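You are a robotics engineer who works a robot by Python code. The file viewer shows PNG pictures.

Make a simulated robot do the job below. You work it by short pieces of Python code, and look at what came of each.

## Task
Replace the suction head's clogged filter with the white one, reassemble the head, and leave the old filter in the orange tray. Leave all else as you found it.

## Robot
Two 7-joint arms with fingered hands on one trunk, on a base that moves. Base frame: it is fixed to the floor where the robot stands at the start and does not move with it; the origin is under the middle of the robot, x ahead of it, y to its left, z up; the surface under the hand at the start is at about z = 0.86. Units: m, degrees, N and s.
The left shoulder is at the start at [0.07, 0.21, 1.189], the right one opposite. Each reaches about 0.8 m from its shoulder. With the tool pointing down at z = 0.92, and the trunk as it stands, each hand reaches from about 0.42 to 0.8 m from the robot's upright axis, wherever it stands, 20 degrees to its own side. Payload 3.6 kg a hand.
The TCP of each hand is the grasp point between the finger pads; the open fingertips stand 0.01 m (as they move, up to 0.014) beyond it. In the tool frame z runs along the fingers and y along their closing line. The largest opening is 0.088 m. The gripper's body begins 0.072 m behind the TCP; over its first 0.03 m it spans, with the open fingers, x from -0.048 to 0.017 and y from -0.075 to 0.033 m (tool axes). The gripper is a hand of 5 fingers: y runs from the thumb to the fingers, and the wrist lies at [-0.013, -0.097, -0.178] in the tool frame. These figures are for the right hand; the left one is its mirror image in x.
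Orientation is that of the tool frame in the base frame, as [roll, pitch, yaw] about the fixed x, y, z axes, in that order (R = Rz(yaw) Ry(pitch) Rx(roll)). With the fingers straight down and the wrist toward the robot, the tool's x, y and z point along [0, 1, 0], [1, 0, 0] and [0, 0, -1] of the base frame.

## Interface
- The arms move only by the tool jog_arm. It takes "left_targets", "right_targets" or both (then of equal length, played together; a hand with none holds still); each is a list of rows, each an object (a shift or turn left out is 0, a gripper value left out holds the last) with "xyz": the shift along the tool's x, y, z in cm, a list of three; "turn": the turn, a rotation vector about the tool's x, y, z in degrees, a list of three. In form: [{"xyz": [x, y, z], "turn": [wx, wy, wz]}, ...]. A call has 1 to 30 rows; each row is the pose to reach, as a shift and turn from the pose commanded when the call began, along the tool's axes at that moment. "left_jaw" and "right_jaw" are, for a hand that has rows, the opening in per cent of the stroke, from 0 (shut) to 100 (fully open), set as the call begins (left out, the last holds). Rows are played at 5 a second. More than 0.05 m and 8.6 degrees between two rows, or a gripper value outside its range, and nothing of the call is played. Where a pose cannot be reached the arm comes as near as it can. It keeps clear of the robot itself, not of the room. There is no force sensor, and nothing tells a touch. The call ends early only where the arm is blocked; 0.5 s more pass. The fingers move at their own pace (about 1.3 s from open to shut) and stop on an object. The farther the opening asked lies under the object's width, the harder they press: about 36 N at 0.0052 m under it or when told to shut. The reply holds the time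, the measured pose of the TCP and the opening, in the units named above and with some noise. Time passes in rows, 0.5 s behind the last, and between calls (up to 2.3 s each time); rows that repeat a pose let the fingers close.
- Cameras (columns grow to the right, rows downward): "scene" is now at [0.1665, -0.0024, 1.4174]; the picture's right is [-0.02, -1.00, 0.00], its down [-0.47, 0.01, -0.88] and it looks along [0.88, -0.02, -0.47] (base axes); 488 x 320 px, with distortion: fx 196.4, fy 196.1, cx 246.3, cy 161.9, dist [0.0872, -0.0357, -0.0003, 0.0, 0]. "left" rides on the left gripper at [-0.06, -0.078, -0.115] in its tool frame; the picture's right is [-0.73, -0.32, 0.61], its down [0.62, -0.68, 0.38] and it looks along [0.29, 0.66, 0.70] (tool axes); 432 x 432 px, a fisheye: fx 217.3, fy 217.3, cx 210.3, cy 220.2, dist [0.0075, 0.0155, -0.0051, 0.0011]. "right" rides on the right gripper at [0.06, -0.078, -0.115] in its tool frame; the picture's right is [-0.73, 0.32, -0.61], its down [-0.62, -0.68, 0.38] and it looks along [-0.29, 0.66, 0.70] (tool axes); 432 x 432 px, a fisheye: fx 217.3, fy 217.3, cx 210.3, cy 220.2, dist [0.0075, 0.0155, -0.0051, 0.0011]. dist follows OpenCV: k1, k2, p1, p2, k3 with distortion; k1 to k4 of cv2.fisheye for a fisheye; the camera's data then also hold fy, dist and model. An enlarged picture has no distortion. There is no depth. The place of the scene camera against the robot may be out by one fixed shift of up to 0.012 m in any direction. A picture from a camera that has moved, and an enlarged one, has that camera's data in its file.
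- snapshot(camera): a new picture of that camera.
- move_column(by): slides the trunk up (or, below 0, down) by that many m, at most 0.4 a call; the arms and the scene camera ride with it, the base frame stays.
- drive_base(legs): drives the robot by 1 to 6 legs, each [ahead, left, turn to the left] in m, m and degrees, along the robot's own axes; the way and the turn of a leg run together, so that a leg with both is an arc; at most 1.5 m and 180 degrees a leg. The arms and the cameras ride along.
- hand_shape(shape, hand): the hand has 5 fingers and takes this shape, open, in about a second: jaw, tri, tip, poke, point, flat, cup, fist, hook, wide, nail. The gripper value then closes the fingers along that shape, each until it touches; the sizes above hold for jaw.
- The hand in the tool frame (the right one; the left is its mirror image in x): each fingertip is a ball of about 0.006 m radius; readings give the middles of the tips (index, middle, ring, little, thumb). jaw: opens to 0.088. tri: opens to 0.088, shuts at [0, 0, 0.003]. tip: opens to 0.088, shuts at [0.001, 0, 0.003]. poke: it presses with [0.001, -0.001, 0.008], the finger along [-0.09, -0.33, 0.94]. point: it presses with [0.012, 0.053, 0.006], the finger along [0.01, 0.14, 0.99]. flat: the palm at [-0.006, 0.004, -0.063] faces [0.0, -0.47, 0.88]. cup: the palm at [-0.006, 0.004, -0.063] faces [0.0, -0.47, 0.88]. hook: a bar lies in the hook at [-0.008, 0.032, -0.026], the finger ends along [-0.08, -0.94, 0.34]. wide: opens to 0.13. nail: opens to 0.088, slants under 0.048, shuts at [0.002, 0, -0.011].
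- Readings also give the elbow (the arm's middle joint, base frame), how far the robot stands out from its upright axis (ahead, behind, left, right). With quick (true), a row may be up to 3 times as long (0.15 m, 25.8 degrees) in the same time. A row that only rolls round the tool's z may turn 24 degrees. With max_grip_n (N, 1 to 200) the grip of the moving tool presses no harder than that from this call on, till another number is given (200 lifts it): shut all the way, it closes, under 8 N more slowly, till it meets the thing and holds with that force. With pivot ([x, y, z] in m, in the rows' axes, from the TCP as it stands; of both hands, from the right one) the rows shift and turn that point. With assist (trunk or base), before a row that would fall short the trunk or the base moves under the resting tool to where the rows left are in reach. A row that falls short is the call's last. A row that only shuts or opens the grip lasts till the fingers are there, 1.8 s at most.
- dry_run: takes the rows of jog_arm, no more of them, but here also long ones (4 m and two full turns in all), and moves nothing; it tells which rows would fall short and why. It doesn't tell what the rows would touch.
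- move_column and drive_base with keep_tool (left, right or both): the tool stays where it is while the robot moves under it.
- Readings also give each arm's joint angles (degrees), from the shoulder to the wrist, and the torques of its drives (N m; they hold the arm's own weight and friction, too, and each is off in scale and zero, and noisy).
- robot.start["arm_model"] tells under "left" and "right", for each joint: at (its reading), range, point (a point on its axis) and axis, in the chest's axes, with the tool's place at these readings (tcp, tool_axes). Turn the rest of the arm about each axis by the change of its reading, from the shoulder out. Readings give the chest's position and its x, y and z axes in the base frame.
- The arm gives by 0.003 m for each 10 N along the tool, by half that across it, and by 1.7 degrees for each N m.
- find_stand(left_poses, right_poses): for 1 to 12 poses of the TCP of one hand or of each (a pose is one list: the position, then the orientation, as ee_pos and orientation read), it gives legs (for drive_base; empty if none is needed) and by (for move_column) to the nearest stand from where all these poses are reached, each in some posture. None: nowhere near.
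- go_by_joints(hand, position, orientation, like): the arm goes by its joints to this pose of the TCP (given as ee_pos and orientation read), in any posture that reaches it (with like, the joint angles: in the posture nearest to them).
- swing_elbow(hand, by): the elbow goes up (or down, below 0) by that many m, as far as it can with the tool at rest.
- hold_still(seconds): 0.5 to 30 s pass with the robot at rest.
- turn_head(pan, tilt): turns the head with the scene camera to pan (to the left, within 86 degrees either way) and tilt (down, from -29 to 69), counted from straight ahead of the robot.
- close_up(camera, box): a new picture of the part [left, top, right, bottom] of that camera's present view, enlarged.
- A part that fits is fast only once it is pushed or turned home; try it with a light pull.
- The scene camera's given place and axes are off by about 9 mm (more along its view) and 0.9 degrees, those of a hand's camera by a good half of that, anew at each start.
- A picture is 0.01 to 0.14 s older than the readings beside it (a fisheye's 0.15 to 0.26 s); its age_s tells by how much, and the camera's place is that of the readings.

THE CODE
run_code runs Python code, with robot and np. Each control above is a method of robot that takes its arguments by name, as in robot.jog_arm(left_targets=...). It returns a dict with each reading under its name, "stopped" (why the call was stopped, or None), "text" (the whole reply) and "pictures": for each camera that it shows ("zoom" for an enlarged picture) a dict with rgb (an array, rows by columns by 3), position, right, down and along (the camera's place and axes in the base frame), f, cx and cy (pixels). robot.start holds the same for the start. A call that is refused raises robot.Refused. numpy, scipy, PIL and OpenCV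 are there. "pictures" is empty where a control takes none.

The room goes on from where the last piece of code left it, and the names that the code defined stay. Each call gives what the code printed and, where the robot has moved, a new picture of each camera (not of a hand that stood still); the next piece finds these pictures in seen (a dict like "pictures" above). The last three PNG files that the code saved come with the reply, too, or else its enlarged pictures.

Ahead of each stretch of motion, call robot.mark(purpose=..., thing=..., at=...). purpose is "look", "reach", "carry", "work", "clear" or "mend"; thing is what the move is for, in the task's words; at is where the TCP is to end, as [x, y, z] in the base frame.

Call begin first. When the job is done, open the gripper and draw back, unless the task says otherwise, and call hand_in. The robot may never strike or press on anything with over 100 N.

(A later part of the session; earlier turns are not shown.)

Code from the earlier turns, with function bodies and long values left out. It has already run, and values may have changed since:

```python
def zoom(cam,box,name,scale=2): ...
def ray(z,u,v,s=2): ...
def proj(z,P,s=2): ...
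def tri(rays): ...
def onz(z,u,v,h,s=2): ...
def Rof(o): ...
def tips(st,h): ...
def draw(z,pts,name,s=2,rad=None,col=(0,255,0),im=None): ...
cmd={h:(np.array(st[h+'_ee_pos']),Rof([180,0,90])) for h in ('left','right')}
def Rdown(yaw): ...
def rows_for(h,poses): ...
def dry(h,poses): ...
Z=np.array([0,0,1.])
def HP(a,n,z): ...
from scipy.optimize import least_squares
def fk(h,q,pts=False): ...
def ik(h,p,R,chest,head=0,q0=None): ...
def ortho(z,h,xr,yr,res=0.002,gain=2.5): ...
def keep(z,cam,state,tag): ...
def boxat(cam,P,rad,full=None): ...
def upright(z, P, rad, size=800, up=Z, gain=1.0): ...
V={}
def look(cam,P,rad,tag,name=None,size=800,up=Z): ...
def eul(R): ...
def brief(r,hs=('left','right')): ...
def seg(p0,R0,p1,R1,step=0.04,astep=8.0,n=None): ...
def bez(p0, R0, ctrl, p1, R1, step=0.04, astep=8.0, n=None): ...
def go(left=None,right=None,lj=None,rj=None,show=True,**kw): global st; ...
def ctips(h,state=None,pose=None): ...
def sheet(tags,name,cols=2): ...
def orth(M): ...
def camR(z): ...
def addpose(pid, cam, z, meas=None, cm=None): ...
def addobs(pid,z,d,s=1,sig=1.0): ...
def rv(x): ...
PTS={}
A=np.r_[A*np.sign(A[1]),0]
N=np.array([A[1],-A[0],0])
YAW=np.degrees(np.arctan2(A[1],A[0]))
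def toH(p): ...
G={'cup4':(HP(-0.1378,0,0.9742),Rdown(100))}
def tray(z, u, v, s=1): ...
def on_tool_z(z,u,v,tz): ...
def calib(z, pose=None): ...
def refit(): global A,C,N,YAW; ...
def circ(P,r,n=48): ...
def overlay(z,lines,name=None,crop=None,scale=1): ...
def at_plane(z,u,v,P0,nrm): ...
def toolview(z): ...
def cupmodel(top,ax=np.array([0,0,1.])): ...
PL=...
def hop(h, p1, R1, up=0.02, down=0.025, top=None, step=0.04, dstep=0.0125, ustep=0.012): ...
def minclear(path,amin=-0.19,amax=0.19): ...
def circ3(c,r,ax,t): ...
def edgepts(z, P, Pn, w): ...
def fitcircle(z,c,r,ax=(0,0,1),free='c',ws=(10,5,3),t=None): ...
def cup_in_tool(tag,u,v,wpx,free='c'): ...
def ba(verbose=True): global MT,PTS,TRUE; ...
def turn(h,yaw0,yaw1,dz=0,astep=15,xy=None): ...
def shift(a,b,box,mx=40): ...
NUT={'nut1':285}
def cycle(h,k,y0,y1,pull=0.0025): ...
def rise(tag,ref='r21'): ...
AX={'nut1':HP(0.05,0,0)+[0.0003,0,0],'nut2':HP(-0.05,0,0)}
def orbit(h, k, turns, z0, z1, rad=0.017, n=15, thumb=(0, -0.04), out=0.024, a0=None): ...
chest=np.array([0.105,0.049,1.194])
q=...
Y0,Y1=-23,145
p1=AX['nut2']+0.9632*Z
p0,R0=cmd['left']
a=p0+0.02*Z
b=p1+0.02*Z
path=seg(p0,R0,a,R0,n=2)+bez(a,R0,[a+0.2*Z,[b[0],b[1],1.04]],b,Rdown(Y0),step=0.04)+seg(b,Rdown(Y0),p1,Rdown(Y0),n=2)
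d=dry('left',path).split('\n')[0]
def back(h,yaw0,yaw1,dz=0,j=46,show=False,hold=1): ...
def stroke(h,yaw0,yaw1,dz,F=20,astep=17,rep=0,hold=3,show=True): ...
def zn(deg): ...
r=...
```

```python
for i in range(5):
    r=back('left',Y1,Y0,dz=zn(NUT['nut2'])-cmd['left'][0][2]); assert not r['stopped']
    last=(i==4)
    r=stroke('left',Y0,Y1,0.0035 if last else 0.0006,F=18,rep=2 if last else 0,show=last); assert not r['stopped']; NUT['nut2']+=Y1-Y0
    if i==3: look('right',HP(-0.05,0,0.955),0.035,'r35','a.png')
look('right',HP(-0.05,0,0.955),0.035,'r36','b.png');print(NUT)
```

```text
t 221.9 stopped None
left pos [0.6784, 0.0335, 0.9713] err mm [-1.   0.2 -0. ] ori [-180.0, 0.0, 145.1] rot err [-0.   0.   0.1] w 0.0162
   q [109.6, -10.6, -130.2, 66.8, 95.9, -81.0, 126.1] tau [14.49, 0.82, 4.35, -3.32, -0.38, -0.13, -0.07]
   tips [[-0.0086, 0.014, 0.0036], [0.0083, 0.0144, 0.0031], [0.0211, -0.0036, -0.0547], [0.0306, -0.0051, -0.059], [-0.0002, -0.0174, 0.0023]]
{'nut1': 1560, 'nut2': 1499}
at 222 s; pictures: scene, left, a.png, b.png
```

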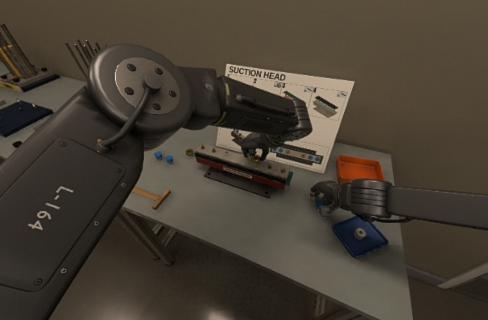

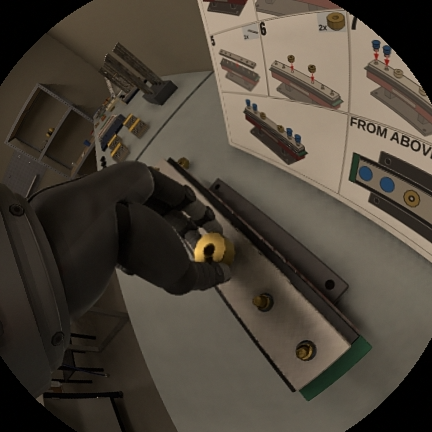

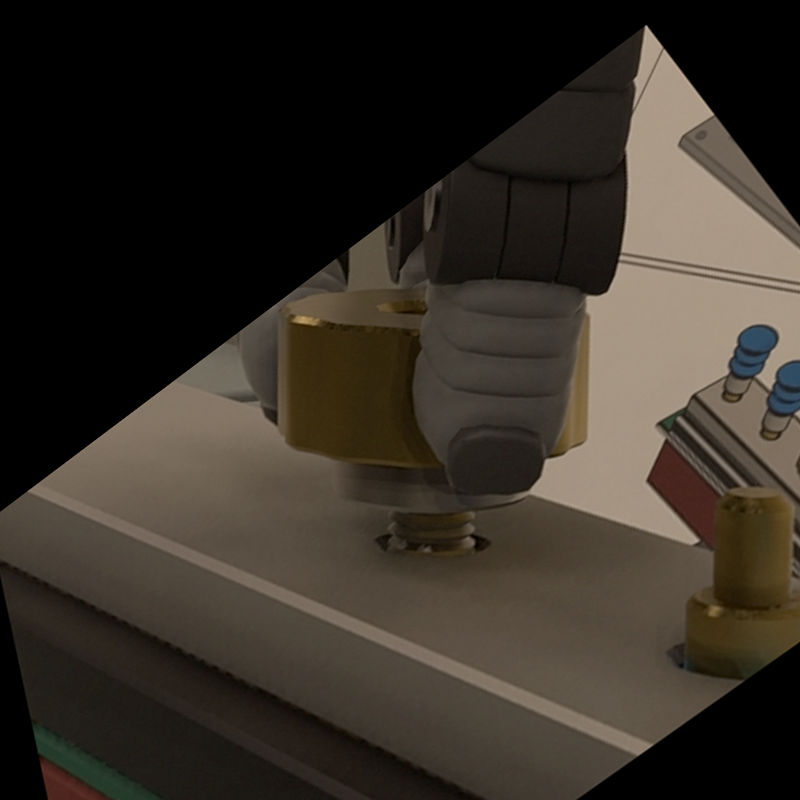

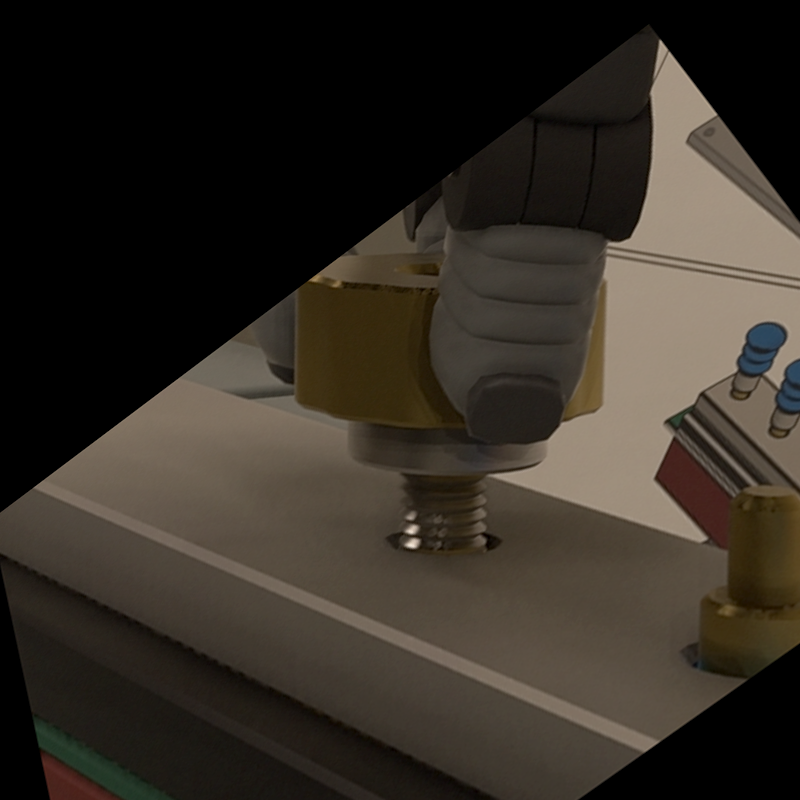

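```python
p1,R1=PL['nut2'];p0,R0=cmd['left']
a=p0+0.012*Z;b=p1+0.014*Z
path=seg(p0,R0,a,R0,n=2)+bez(a,R0,[[a[0],a[1],1.03],b+0.19*Z],b,R1,step=0.04)+seg(b,R1,p1,R1,n=2)
print(len(path),np.round([toH(p) for p,R in path],3));d=dry('left',path).split('\n')[0];print(d)
assert d.startswith('every') and minclear(path[3:],amax=0.19)>0.985
robot.mark(purpose='carry',thing='right nut',at=p1.tolist())
r=go(left=path,show=False)
robot.mark(purpose='clear',thing='right nut',at=(p1+[0,0,0.03]).tolist())
r=go(left=[cmd['left']],lj=50)
look('left',cmd['left'][0]-0.004*Z,0.035,'l37','a.png');look('scene',HP(0,0,0.95),0.17,'s37','b.png')
```

```text
17 [[-0.05   0.     0.977]
 [-0.05   0.     0.983]
 [-0.042 -0.001  0.998]
 [-0.024 -0.005  1.009]
 [ 0.001 -0.009  1.018]
 [ 0.031 -0.015  1.024]
 [ 0.063 -0.021  1.026]
 [ 0.096 -0.028  1.023]
 [ 0.129 -0.034  1.014]
 [ 0.159 -0.04   0.999]
 [ 0.184 -0.044  0.978]
 [ 0.2   -0.048  0.953]
 [ 0.209 -0.049  0.928]
 [ 0.212 -0.05   0.905]
 [ 0.213 -0.05   0.889]
 [ 0.213 -0.05   0.882]
 [ 0.213 -0.05   0.874]]
every row is in reach
Traceback (most recent call last):
  File "code58", line 6, in <module>
    assert d.startswith('every') and minclear(path[3:],amax=0.19)>0.985
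           ^^^^^^^^^^^^^^^^^^^^^^^^^^^^^^^^^^^^^^^^^^^^^^^^^^^^^^^^^^^^
AssertionError
at 222 s; pictures: scene
```

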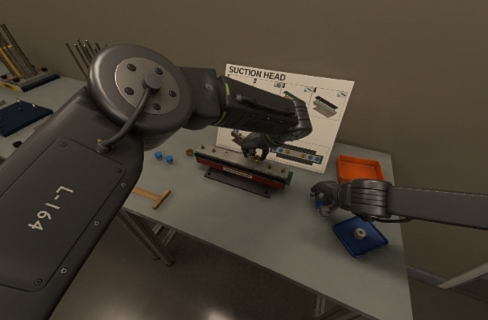

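```python
path=seg(p0,R0,a,R0,n=2)+bez(a,R0,[[a[0],a[1],1.02],b+0.225*Z],b,R1,step=0.04)+seg(b,R1,p1,R1,n=2)
print(minclear(path[3:],amax=0.18));assert minclear(path[3:],amax=0.18)>0.985
robot.mark(purpose='carry',thing='right nut',at=p1.tolist())
r=go(left=path,show=False)
robot.mark(purpose='clear',thing='right nut',at=(p1+[0,0,0.03]).tolist())
r=go(left=[cmd['left']],lj=50)
look('left',cmd['left'][0]-0.004*Z,0.035,'l37','a.png');look('scene',HP(0,0,0.95),0.17,'s37','b.png')
```

```text
1.0083261792158502
t 228.6 stopped None
left pos [0.7281, 0.2971, 0.8746] err mm [-0.6  0.4  0.1] ori [-179.7, 0.0, 70.1] rot err [0.1 0.3 0.1] w 0.0442
   q [94.8, 44.4, -123.5, 80.6, 81.2, -26.0, 26.6] tau [14.67, -1.01, 6.01, -1.0, -0.08, 0.47, -0.04]
   tips [[-0.0064, 0.0279, 0.003], [0.0062, 0.0279, 0.0033], [0.0211, -0.0061, -0.0463], [0.0302, -0.007, -0.0527], [-0.0002, -0.029, 0.0019]]
at 229 s; pictures: scene, left, a.png, b.png
```

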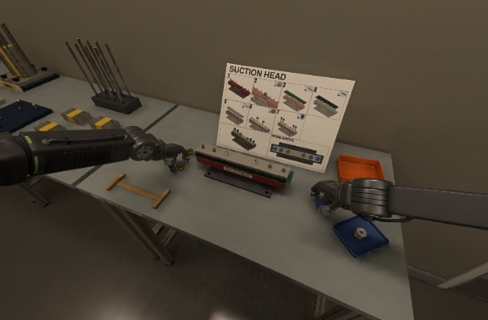

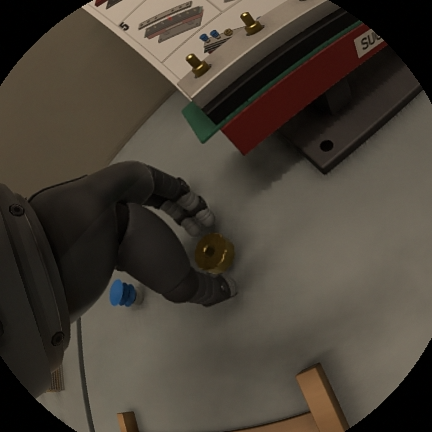

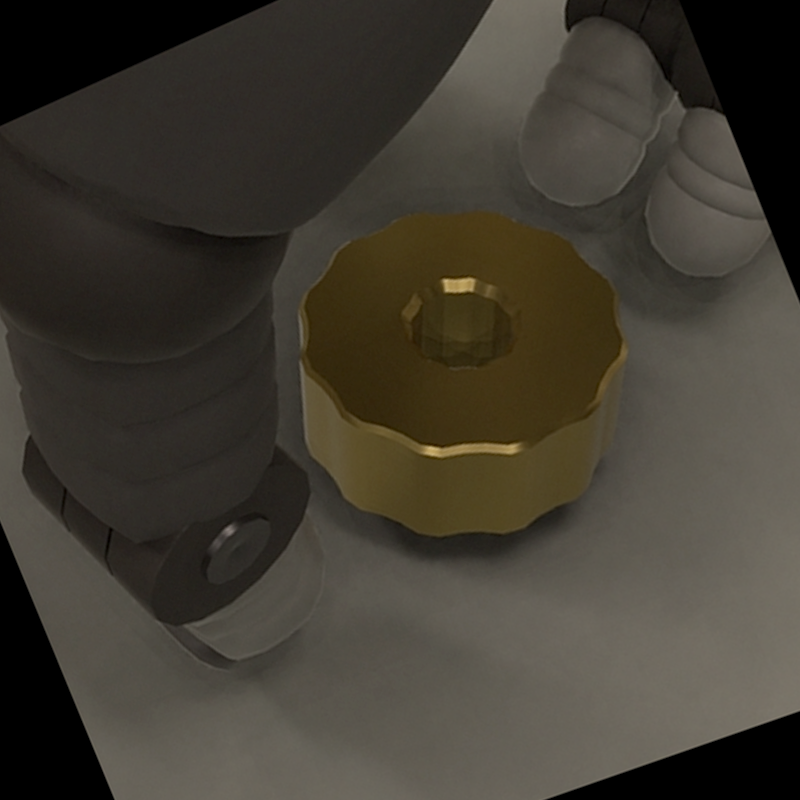

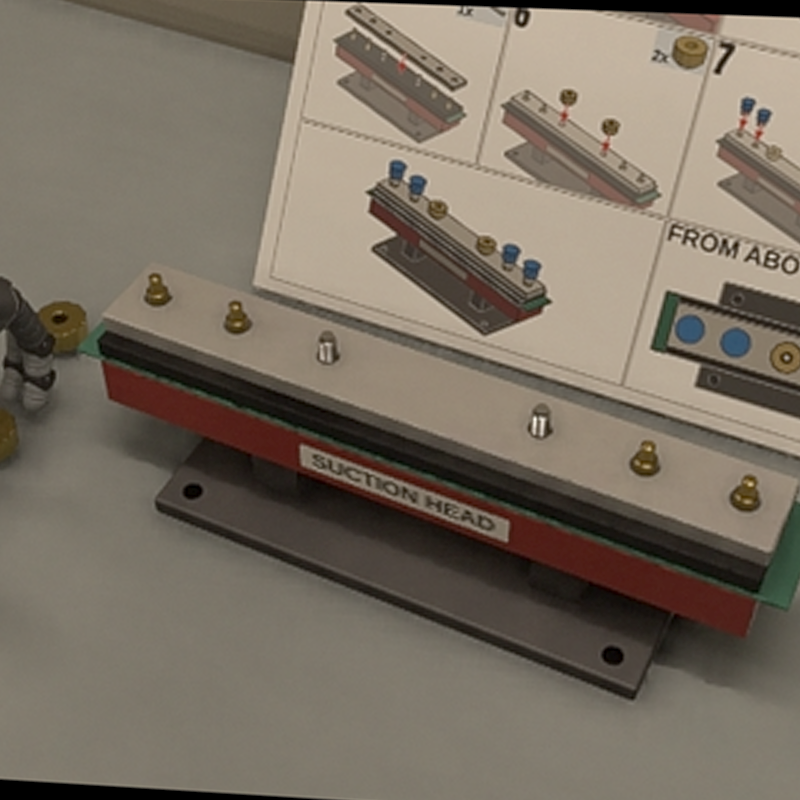

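```python
RY=Rdown(YAW)
G['stack']=(HP(0,0,0.9372),RY)
p1,R1=G['stack'];p0,R0=cmd['left']
a=p0+0.02*Z;b=p1+0.03*Z
path=seg(p0,R0,a,R0,n=2)+bez(a,R0,[a+0.19*Z,[b[0],b[1],1.02]],b,R1,step=0.04)+[(p1+d*Z,R1) for d in (0.017,0.007,0.002,0)]
print(len(path),np.round([toH(p) for p,R in path],3));d=dry('left',path).split('\n')[0];print(d)
assert d.startswith('every')
robot.mark(purpose='reach',thing='black and grey plates',at=p1.tolist())
r=go(left=path+[path[-1]],lj=80)
look('left',HP(0,0,0.935),0.055,'l38','a.png');look('scene',HP(0,-0.02,0.935),0.04,'s38','b.png');look('right',HP(0,-0.02,0.935),0.05,'r38','c.png')
```

```text
17 [[ 0.213 -0.05   0.885]
 [ 0.213 -0.05   0.895]
 [ 0.212 -0.05   0.913]
 [ 0.209 -0.049  0.937]
 [ 0.199 -0.047  0.966]
 [ 0.18  -0.042  0.993]
 [ 0.152 -0.036  1.012]
 [ 0.117 -0.028  1.021]
 [ 0.083 -0.019  1.02 ]
 [ 0.051 -0.012  1.013]
 [ 0.025 -0.006  1.   ]
 [ 0.007 -0.002  0.984]
 [ 0.     0.     0.967]
 [ 0.     0.     0.954]
 [ 0.     0.     0.944]
 [ 0.     0.     0.939]
 [ 0.     0.     0.937]]
every row is in reach
t 233.2 stopped None
left pos [0.6976, 0.0814, 0.9371] err mm [ 0.2  1.2 -0.1] ori [-179.8, 0.1, 68.8] rot err [-0.   0.2  0.2] w 0.0691
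   q [102.4, 21.8, -121.1, 90.3, 65.4, -40.7, 64.9] tau [14.7, -0.07, 6.16, -1.43, -0.34, 0.31, -0.05]
   tips [[-0.0072, 0.0417, 0.0032], [0.0072, 0.0408, 0.0025], [0.0211, -0.0061, -0.0463], [0.03, -0.0068, -0.0518], [0.0008, -0.0427, 0.0021]]
at 233 s; pictures: scene, left, a.png, b.png, c.png
```

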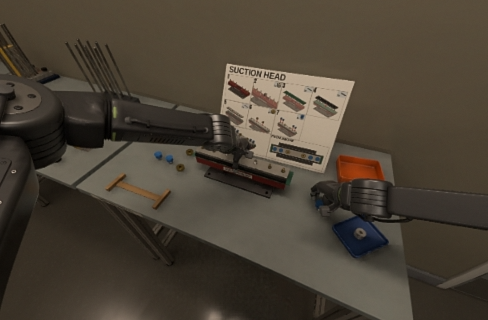

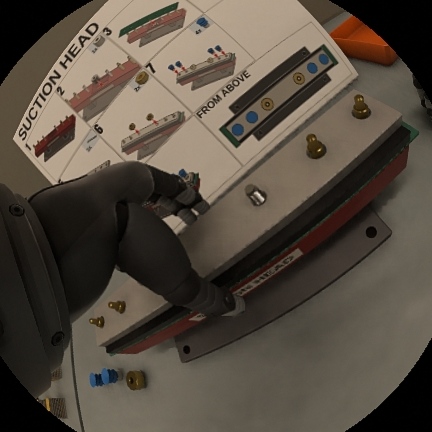

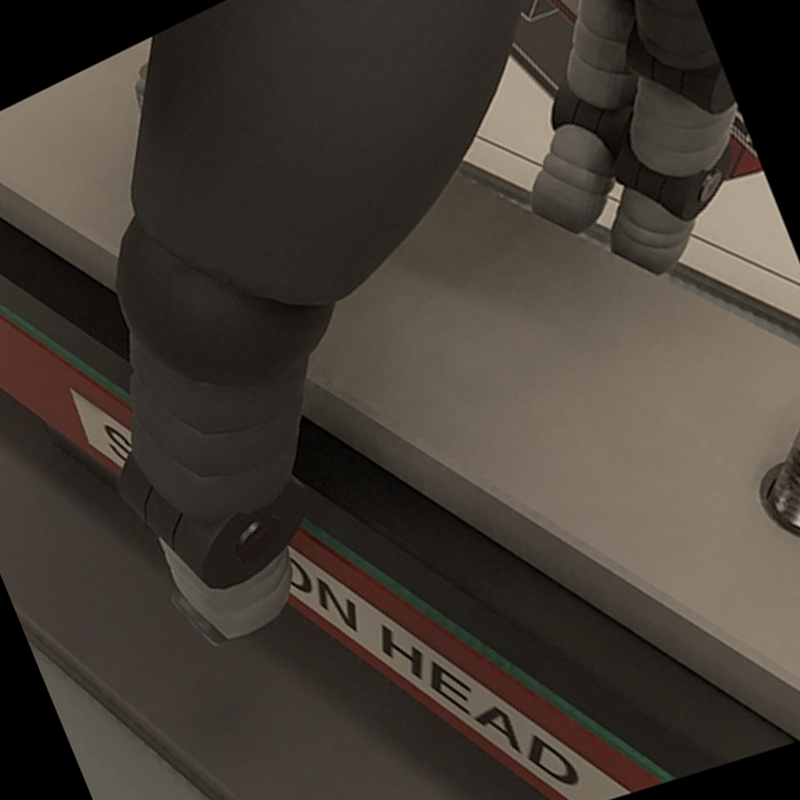

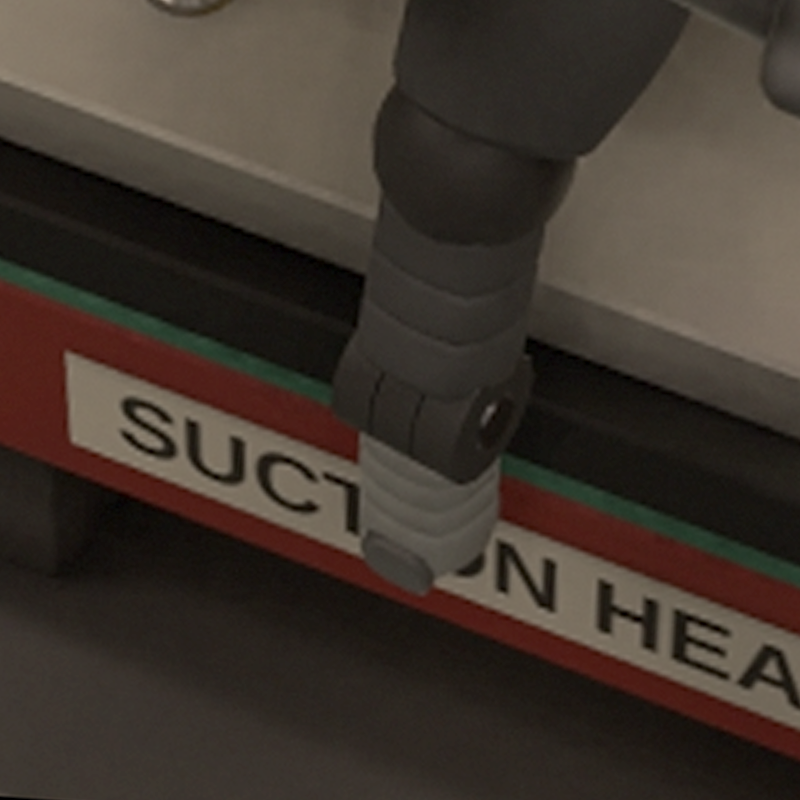

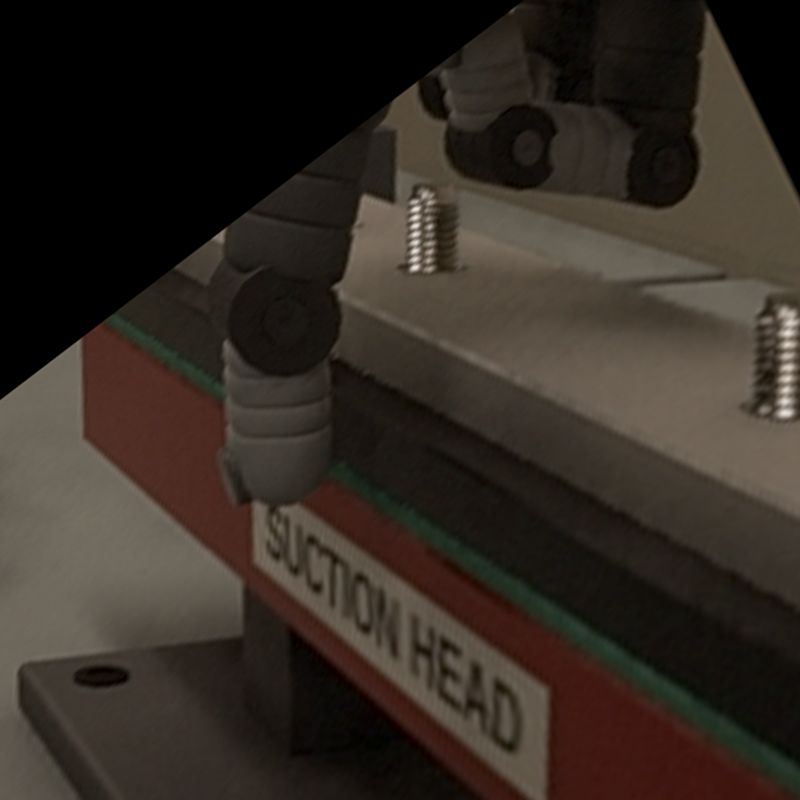

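```python
def refine(z,pts,sp=0.9,sr=1.5,extra=()):
    # pts: {name or tuple: (u,v)}; returns the calibrated view, corrected on known fixed points
    w=calib(z);P=np.array([PTS[k] if isinstance(k,str) else k for k in pts]);uv=np.array(list(pts.values()),float)
    def mk(x):
        D=rv(x[3:]*1e-3);v=dict(w);v.update(position=w['position']+x[:3]*1e-3,right=D@w['right'],down=D@w['down'],along=D@w['along']);return v
    dist=np.linalg.norm(P-w['position'],axis=1)[:,None]
    s=least_squares(lambda x:np.r_[((proj(mk(x),P,1)-uv)*dist/w['f']*1000/0.25).ravel(),x[:3]/sp,x[3:]/sr],np.zeros(6))
    v=mk(s.x);v['corr']=s.x;return v
w=refine(V['r38'],dict(baseholeL=(102,676),redFLbot=(84,436)));print(w['corr'])
print('thumb',toH(at_plane(w,279,455,HP(0.001,0,0),A)),toH(at_plane(w,279,455,HP(0,-0.0425,0),N)))
print('green top',toH(at_plane(w,600,620,HP(0,-0.0277,0),N)))
look('left',HP(-0.125,-0.005,0.94),0.05,'l38R','a.png');look('left',HP(0.13,-0.005,0.935),0.05,'l38L','b.png');look('right',HP(-0.135,-0.005,0.94),0.045,'r38R','c.png')
```

```text
[ 0.106   0.5914  0.1546 -0.0895  0.1337  0.2939]
thumb [ 0.001  -0.0416  0.9353] [-0.0016 -0.0425  0.936 ]
green top [-0.0597 -0.0277  0.931 ]
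at 233 s; pictures: a.png, b.png, c.png
```

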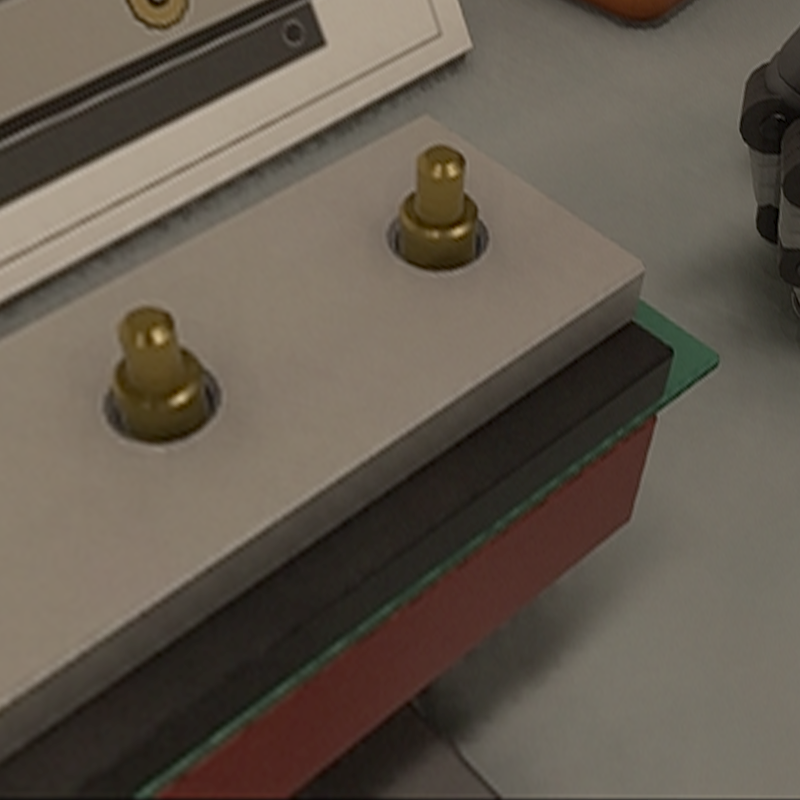

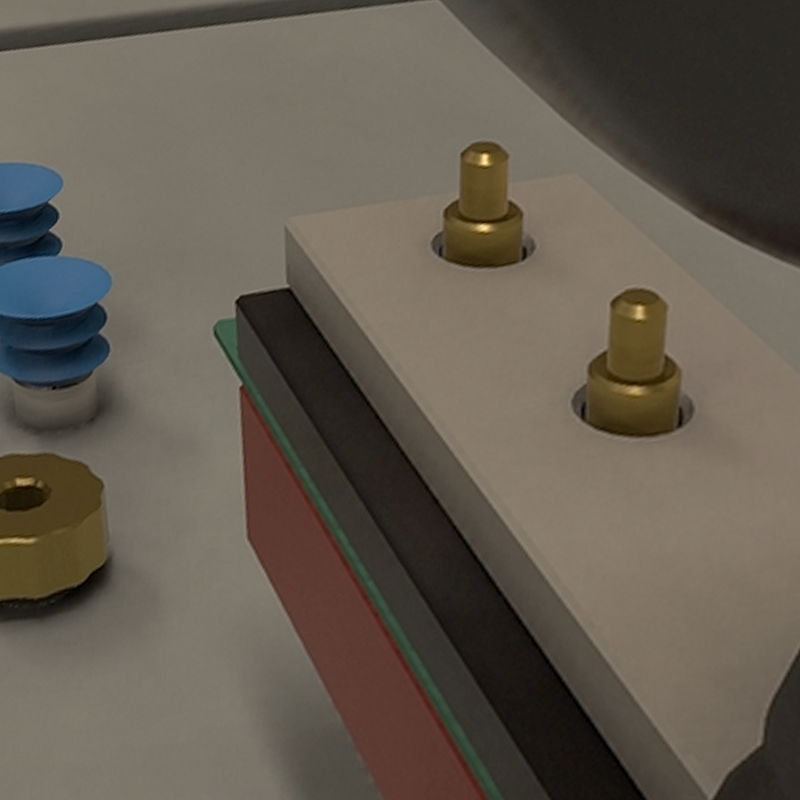

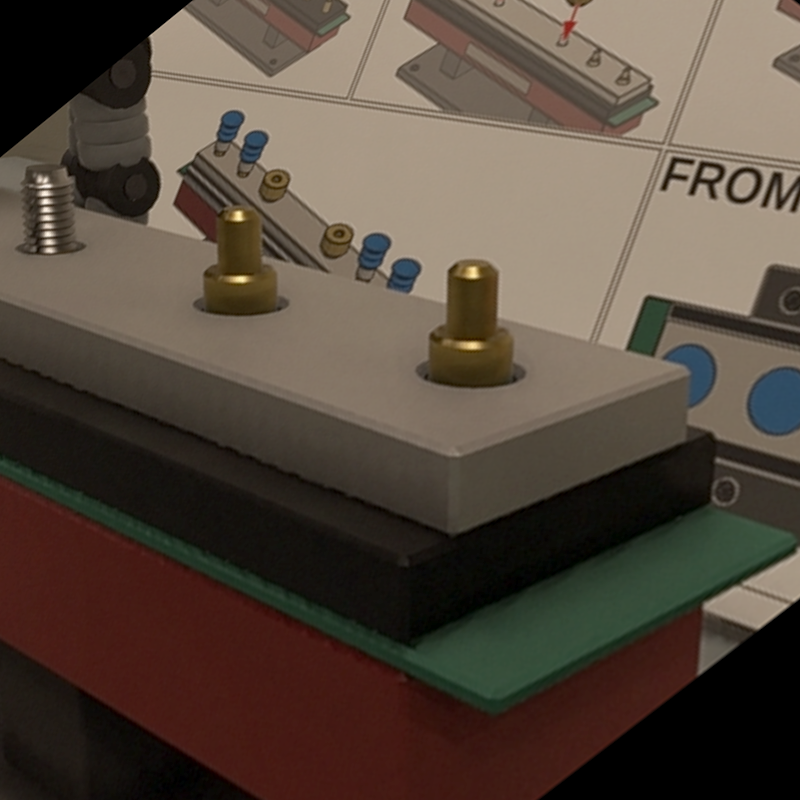

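```python
p0,R0=cmd['left']
robot.mark(purpose='work',thing='black and grey plates',at=(p0+0.045*Z).tolist())
r=go(left=[cmd['left']],lj=0,max_grip_n=26)
look('left',HP(-0.125,-0.005,0.94),0.05,'l39R');look('left',HP(0.13,-0.005,0.935),0.05,'l39L')
r=go(left=[(p0+d*Z,R0) for d in (0.002,0.005,0.009,0.012,0.012)])
look('left',HP(-0.125,-0.005,0.945),0.05,'l40R','a.png');look('left',HP(0.13,-0.005,0.945),0.05,'l40L','b.png');look('right',HP(0,-0.02,0.94),0.05,'r40','c.png')
```

```text
t 234.8 stopped None
left pos [0.6975, 0.0813, 0.9371] err mm [ 0.1  1.1 -0.1] ori [-179.8, 0.1, 68.7] rot err [-0.   0.2  0.1] w 0.0441
   q [102.4, 21.8, -121.1, 90.3, 65.6, -40.7, 64.7] tau [15.22, -0.11, 5.85, -1.86, -0.23, 0.2, -0.05]
   tips [[-0.0073, 0.0311, 0.0031], [0.0077, 0.0319, 0.0031], [0.0213, -0.0059, -0.0512], [0.0302, -0.007, -0.0561], [0.0, -0.0308, 0.0027]]
t 236.1 stopped None
left pos [0.6968, 0.0806, 0.9492] err mm [-0.6  0.4  0. ] ori [-179.8, 0.1, 68.8] rot err [-0.   0.2  0.2] w 0.0267
   q [103.6, 22.2, -120.4, 90.9, 67.0, -41.6, 63.9] tau [16.47, 0.07, 7.0, -1.57, -0.56, 0.36, 0.0]
   tips [[-0.0084, 0.0203, 0.0026], [0.009, 0.0217, 0.0025], [0.0203, -0.0042, -0.0551], [0.0301, -0.0046, -0.0593], [0.0002, -0.02, 0.0019]]
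at 236 s; pictures: scene, left, a.png, b.png, c.png
```

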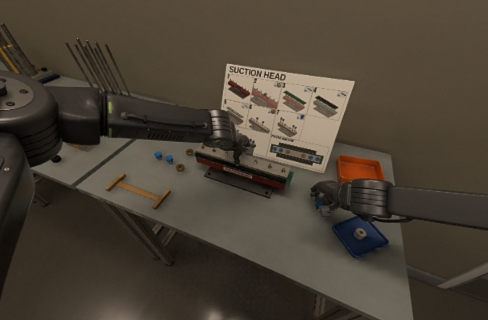

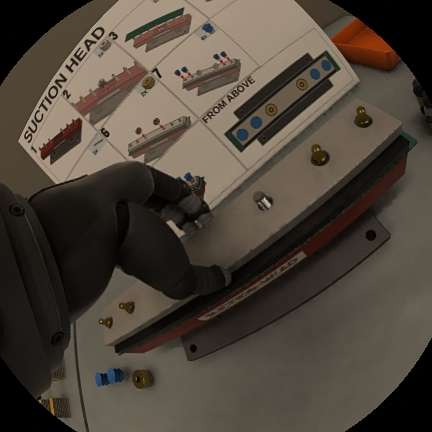

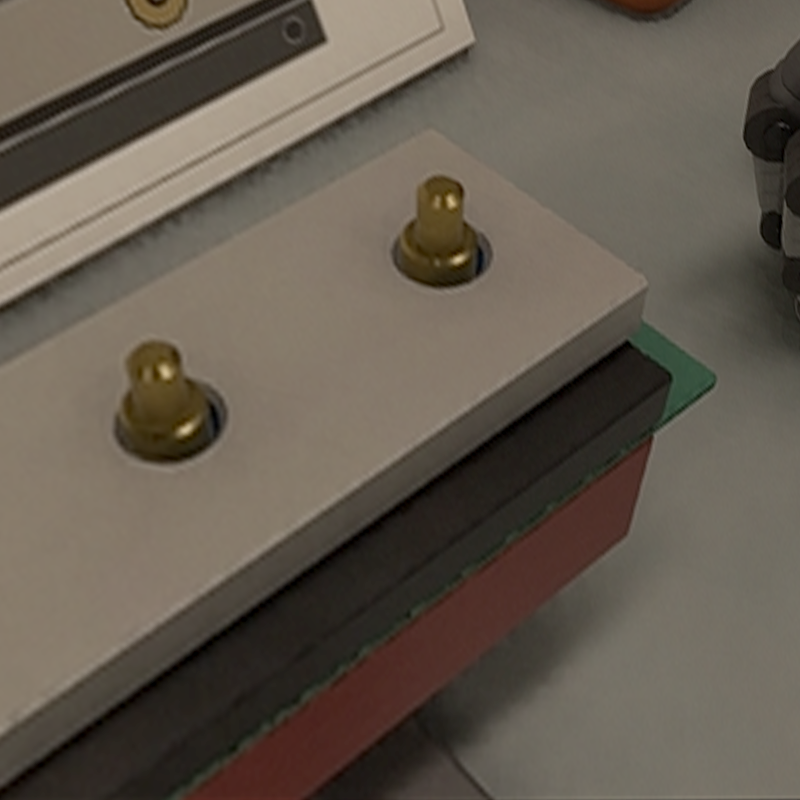

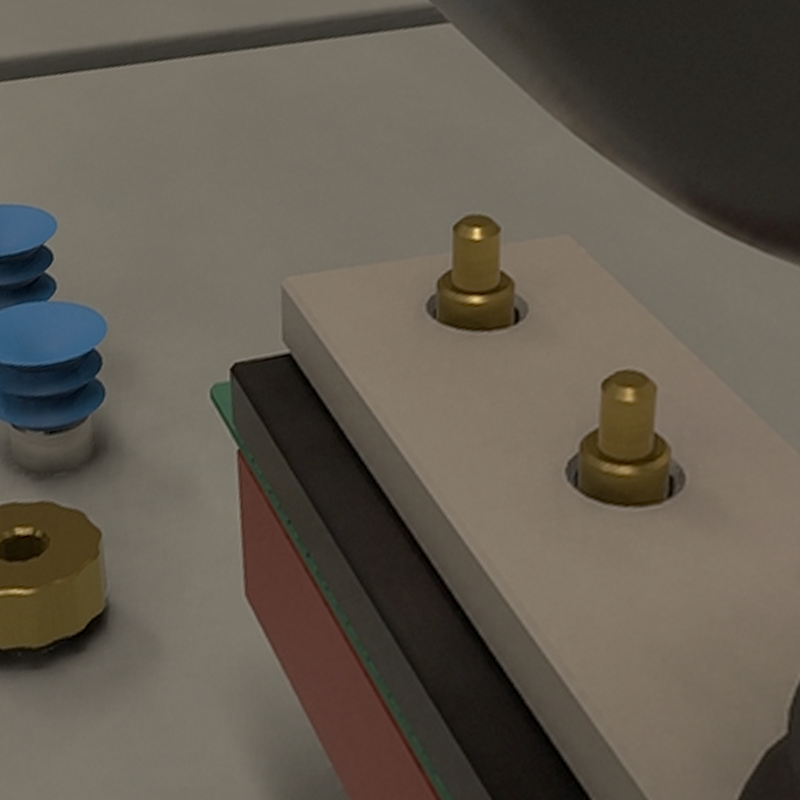

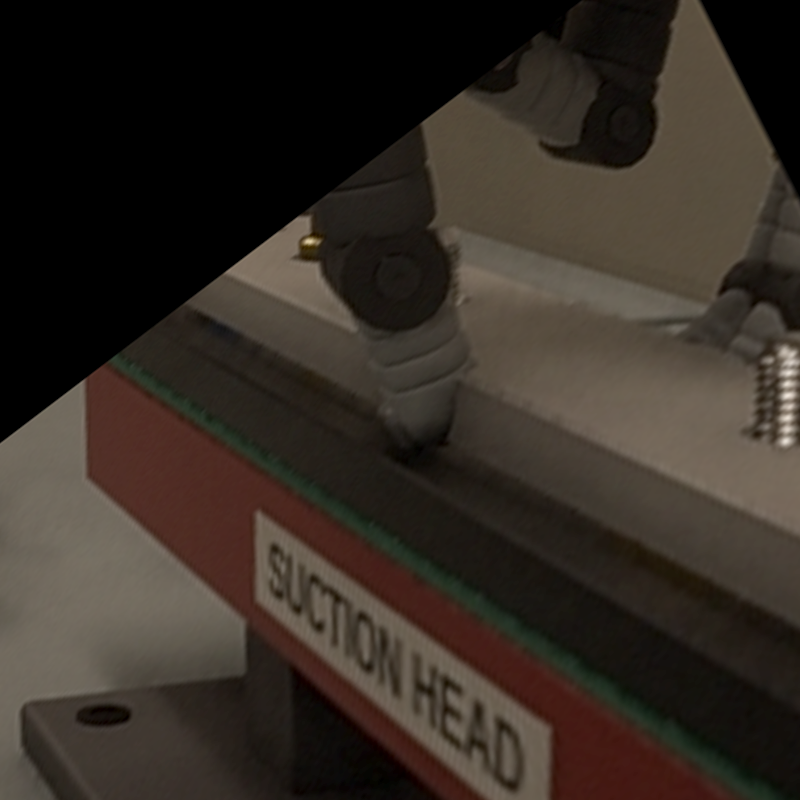

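```python
look('left',HP(0,0,0.945),0.04,'l40','a.png');look('scene',HP(0,-0.02,0.94),0.04,'s40','b.png');look('right',HP(-0.135,-0.005,0.94),0.045,'r40R','c.png')
```

```text
at 236 s; pictures: a.png, b.png, c.png
```

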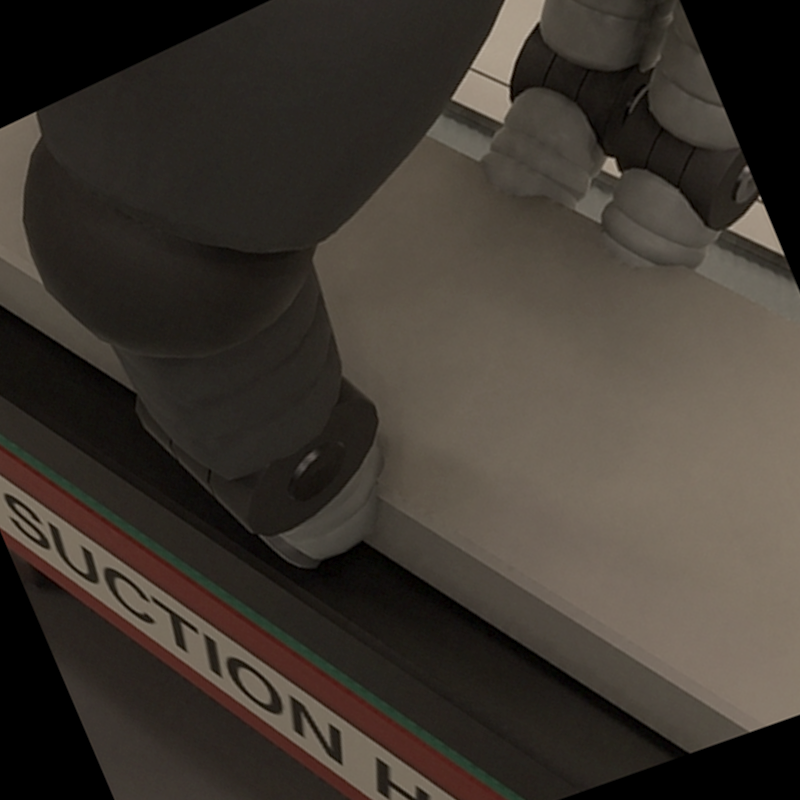

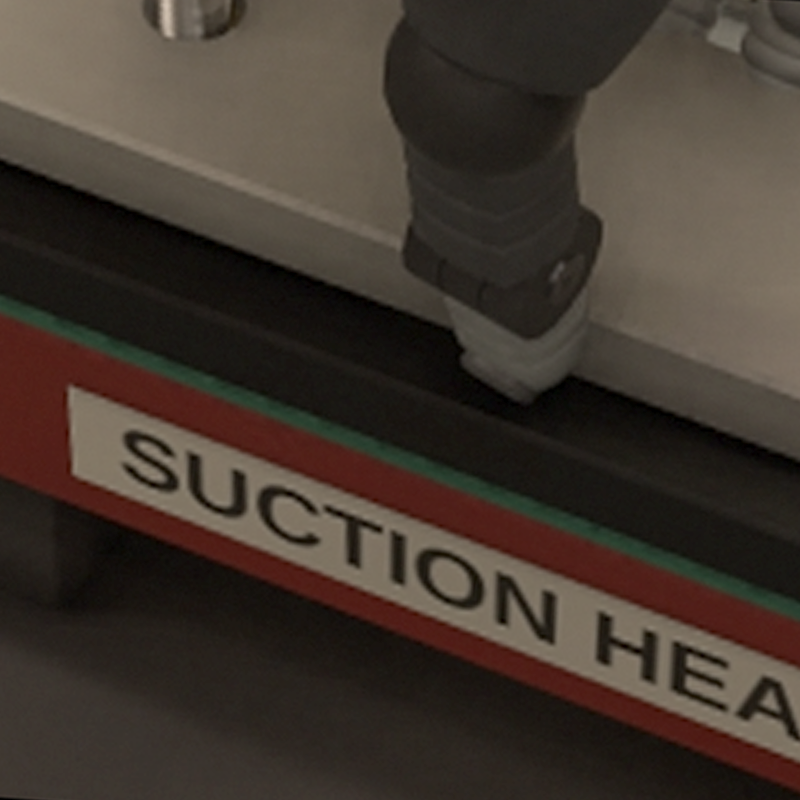

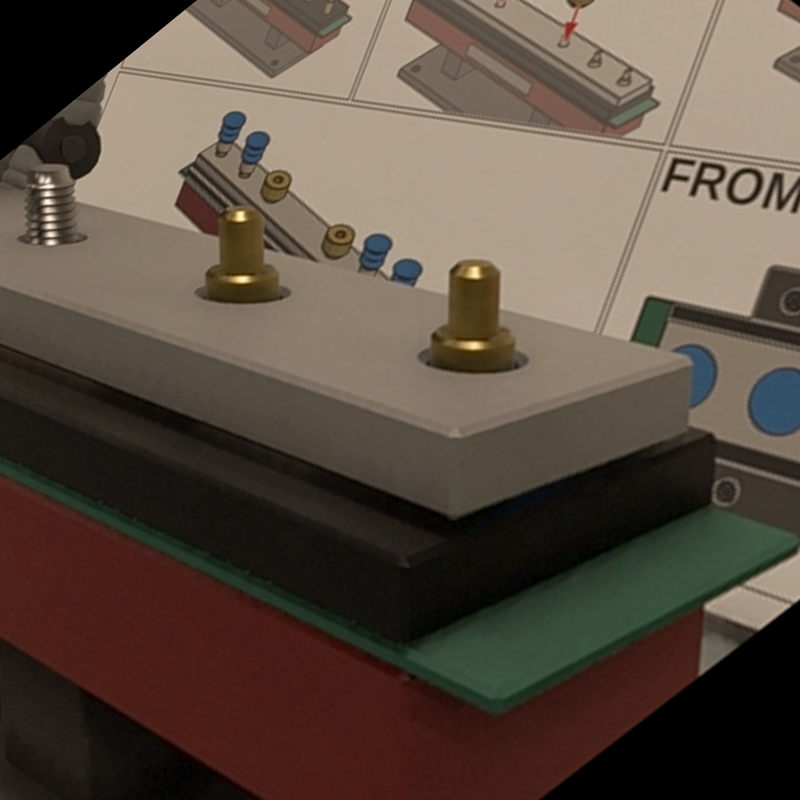

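```python
robot.mark(purpose='mend',thing='grey plate',at=cmd['left'][0].tolist())
r=go(left=[cmd['left']]*3,max_grip_n=17)
look('left',HP(0,0,0.945),0.04,'l41','a.png');look('right',HP(0,-0.02,0.94),0.05,'r41','b.png');look('right',HP(-0.135,-0.005,0.94),0.045,'r41R','c.png')
```

```text
t 237.1 stopped None
left pos [0.6968, 0.0807, 0.9495] err mm [-0.6  0.5  0.3] ori [-179.9, 0.0, 68.8] rot err [0.  0.1 0.2] w 0.0271
   q [103.6, 22.2, -120.4, 90.9, 67.0, -41.6, 63.7] tau [16.06, 0.33, 7.05, -1.49, -0.4, 0.33, -0.02]
   tips [[-0.0088, 0.0226, 0.0038], [0.0078, 0.0225, 0.0026], [0.021, -0.0029, -0.0559], [0.0301, -0.0046, -0.0593], [-0.0003, -0.0206, 0.0016]]
at 237 s; pictures: scene, a.png, b.png, c.png
```

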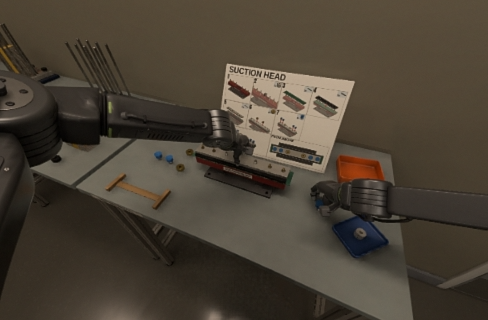

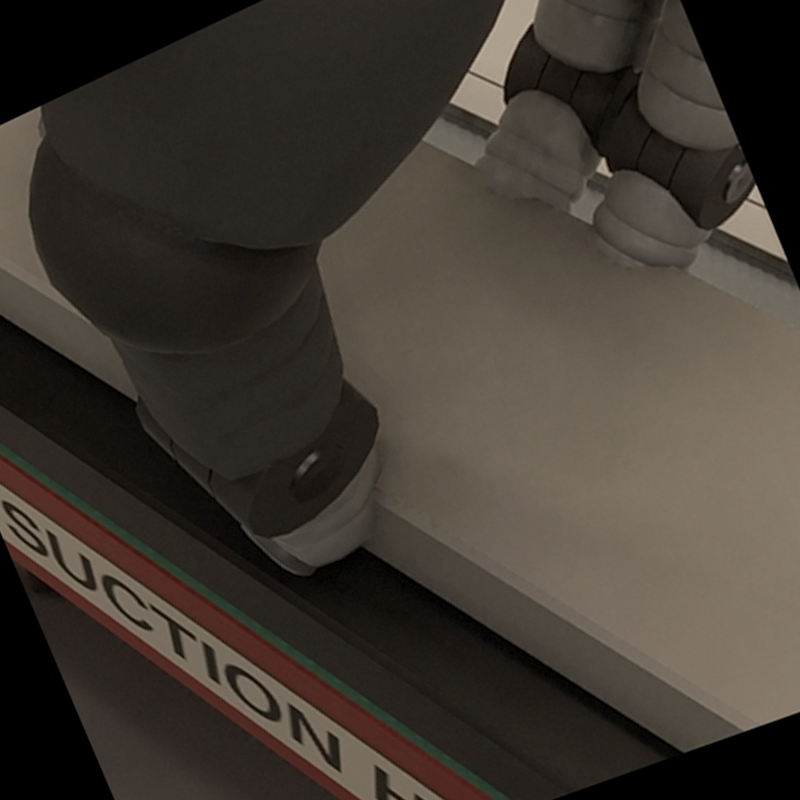

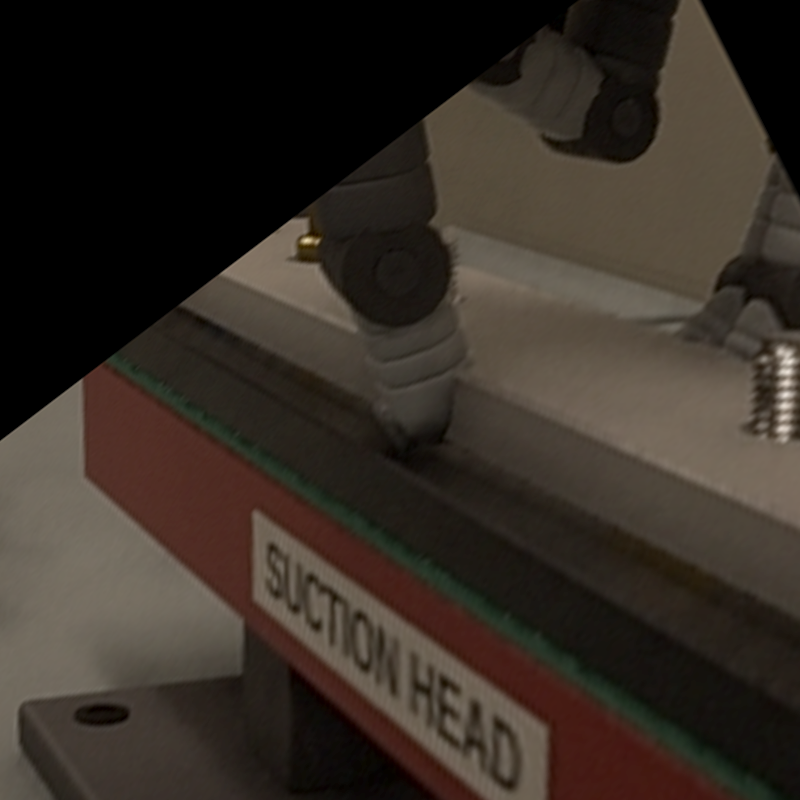

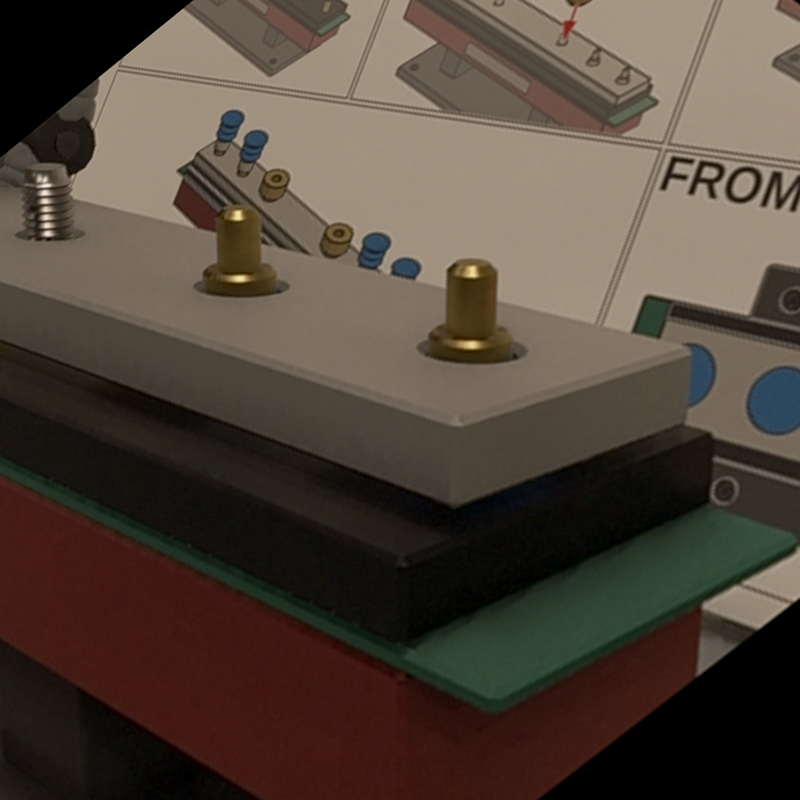

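```python
p0,R0=cmd['left']
robot.mark(purpose='work',thing='grey plate',at=(p0+0.03*Z).tolist())
r=go(left=[(p0+d*Z,R0) for d in (0.003,0.006,0.009,0.009,0.009)],max_grip_n=20)
look('left',HP(-0.125,-0.005,0.95),0.05,'l42R','a.png');look('left',HP(0.13,-0.005,0.95),0.05,'l42L','b.png');look('right',HP(-0.135,-0.005,0.945),0.045,'r42R','c.png')
```

```text
t 238.3 stopped None
left pos [0.6976, 0.0814, 0.9595] err mm [0.2 1.2 1.3] ori [-179.8, 0.1, 68.8] rot err [-0.   0.2  0.2] w 0.0271
   q [105.5, 22.1, -121.1, 91.3, 69.1, -41.5, 63.1] tau [16.79, -0.05, 7.73, -1.95, -0.43, 0.35, 0.01]
   tips [[-0.0073, 0.0216, 0.0031], [0.0068, 0.023, 0.0035], [0.021, -0.0029, -0.0559], [0.0301, -0.0046, -0.0593], [-0.0003, -0.0206, 0.0016]]
at 238 s; pictures: scene, left, a.png, b.png, c.png
```

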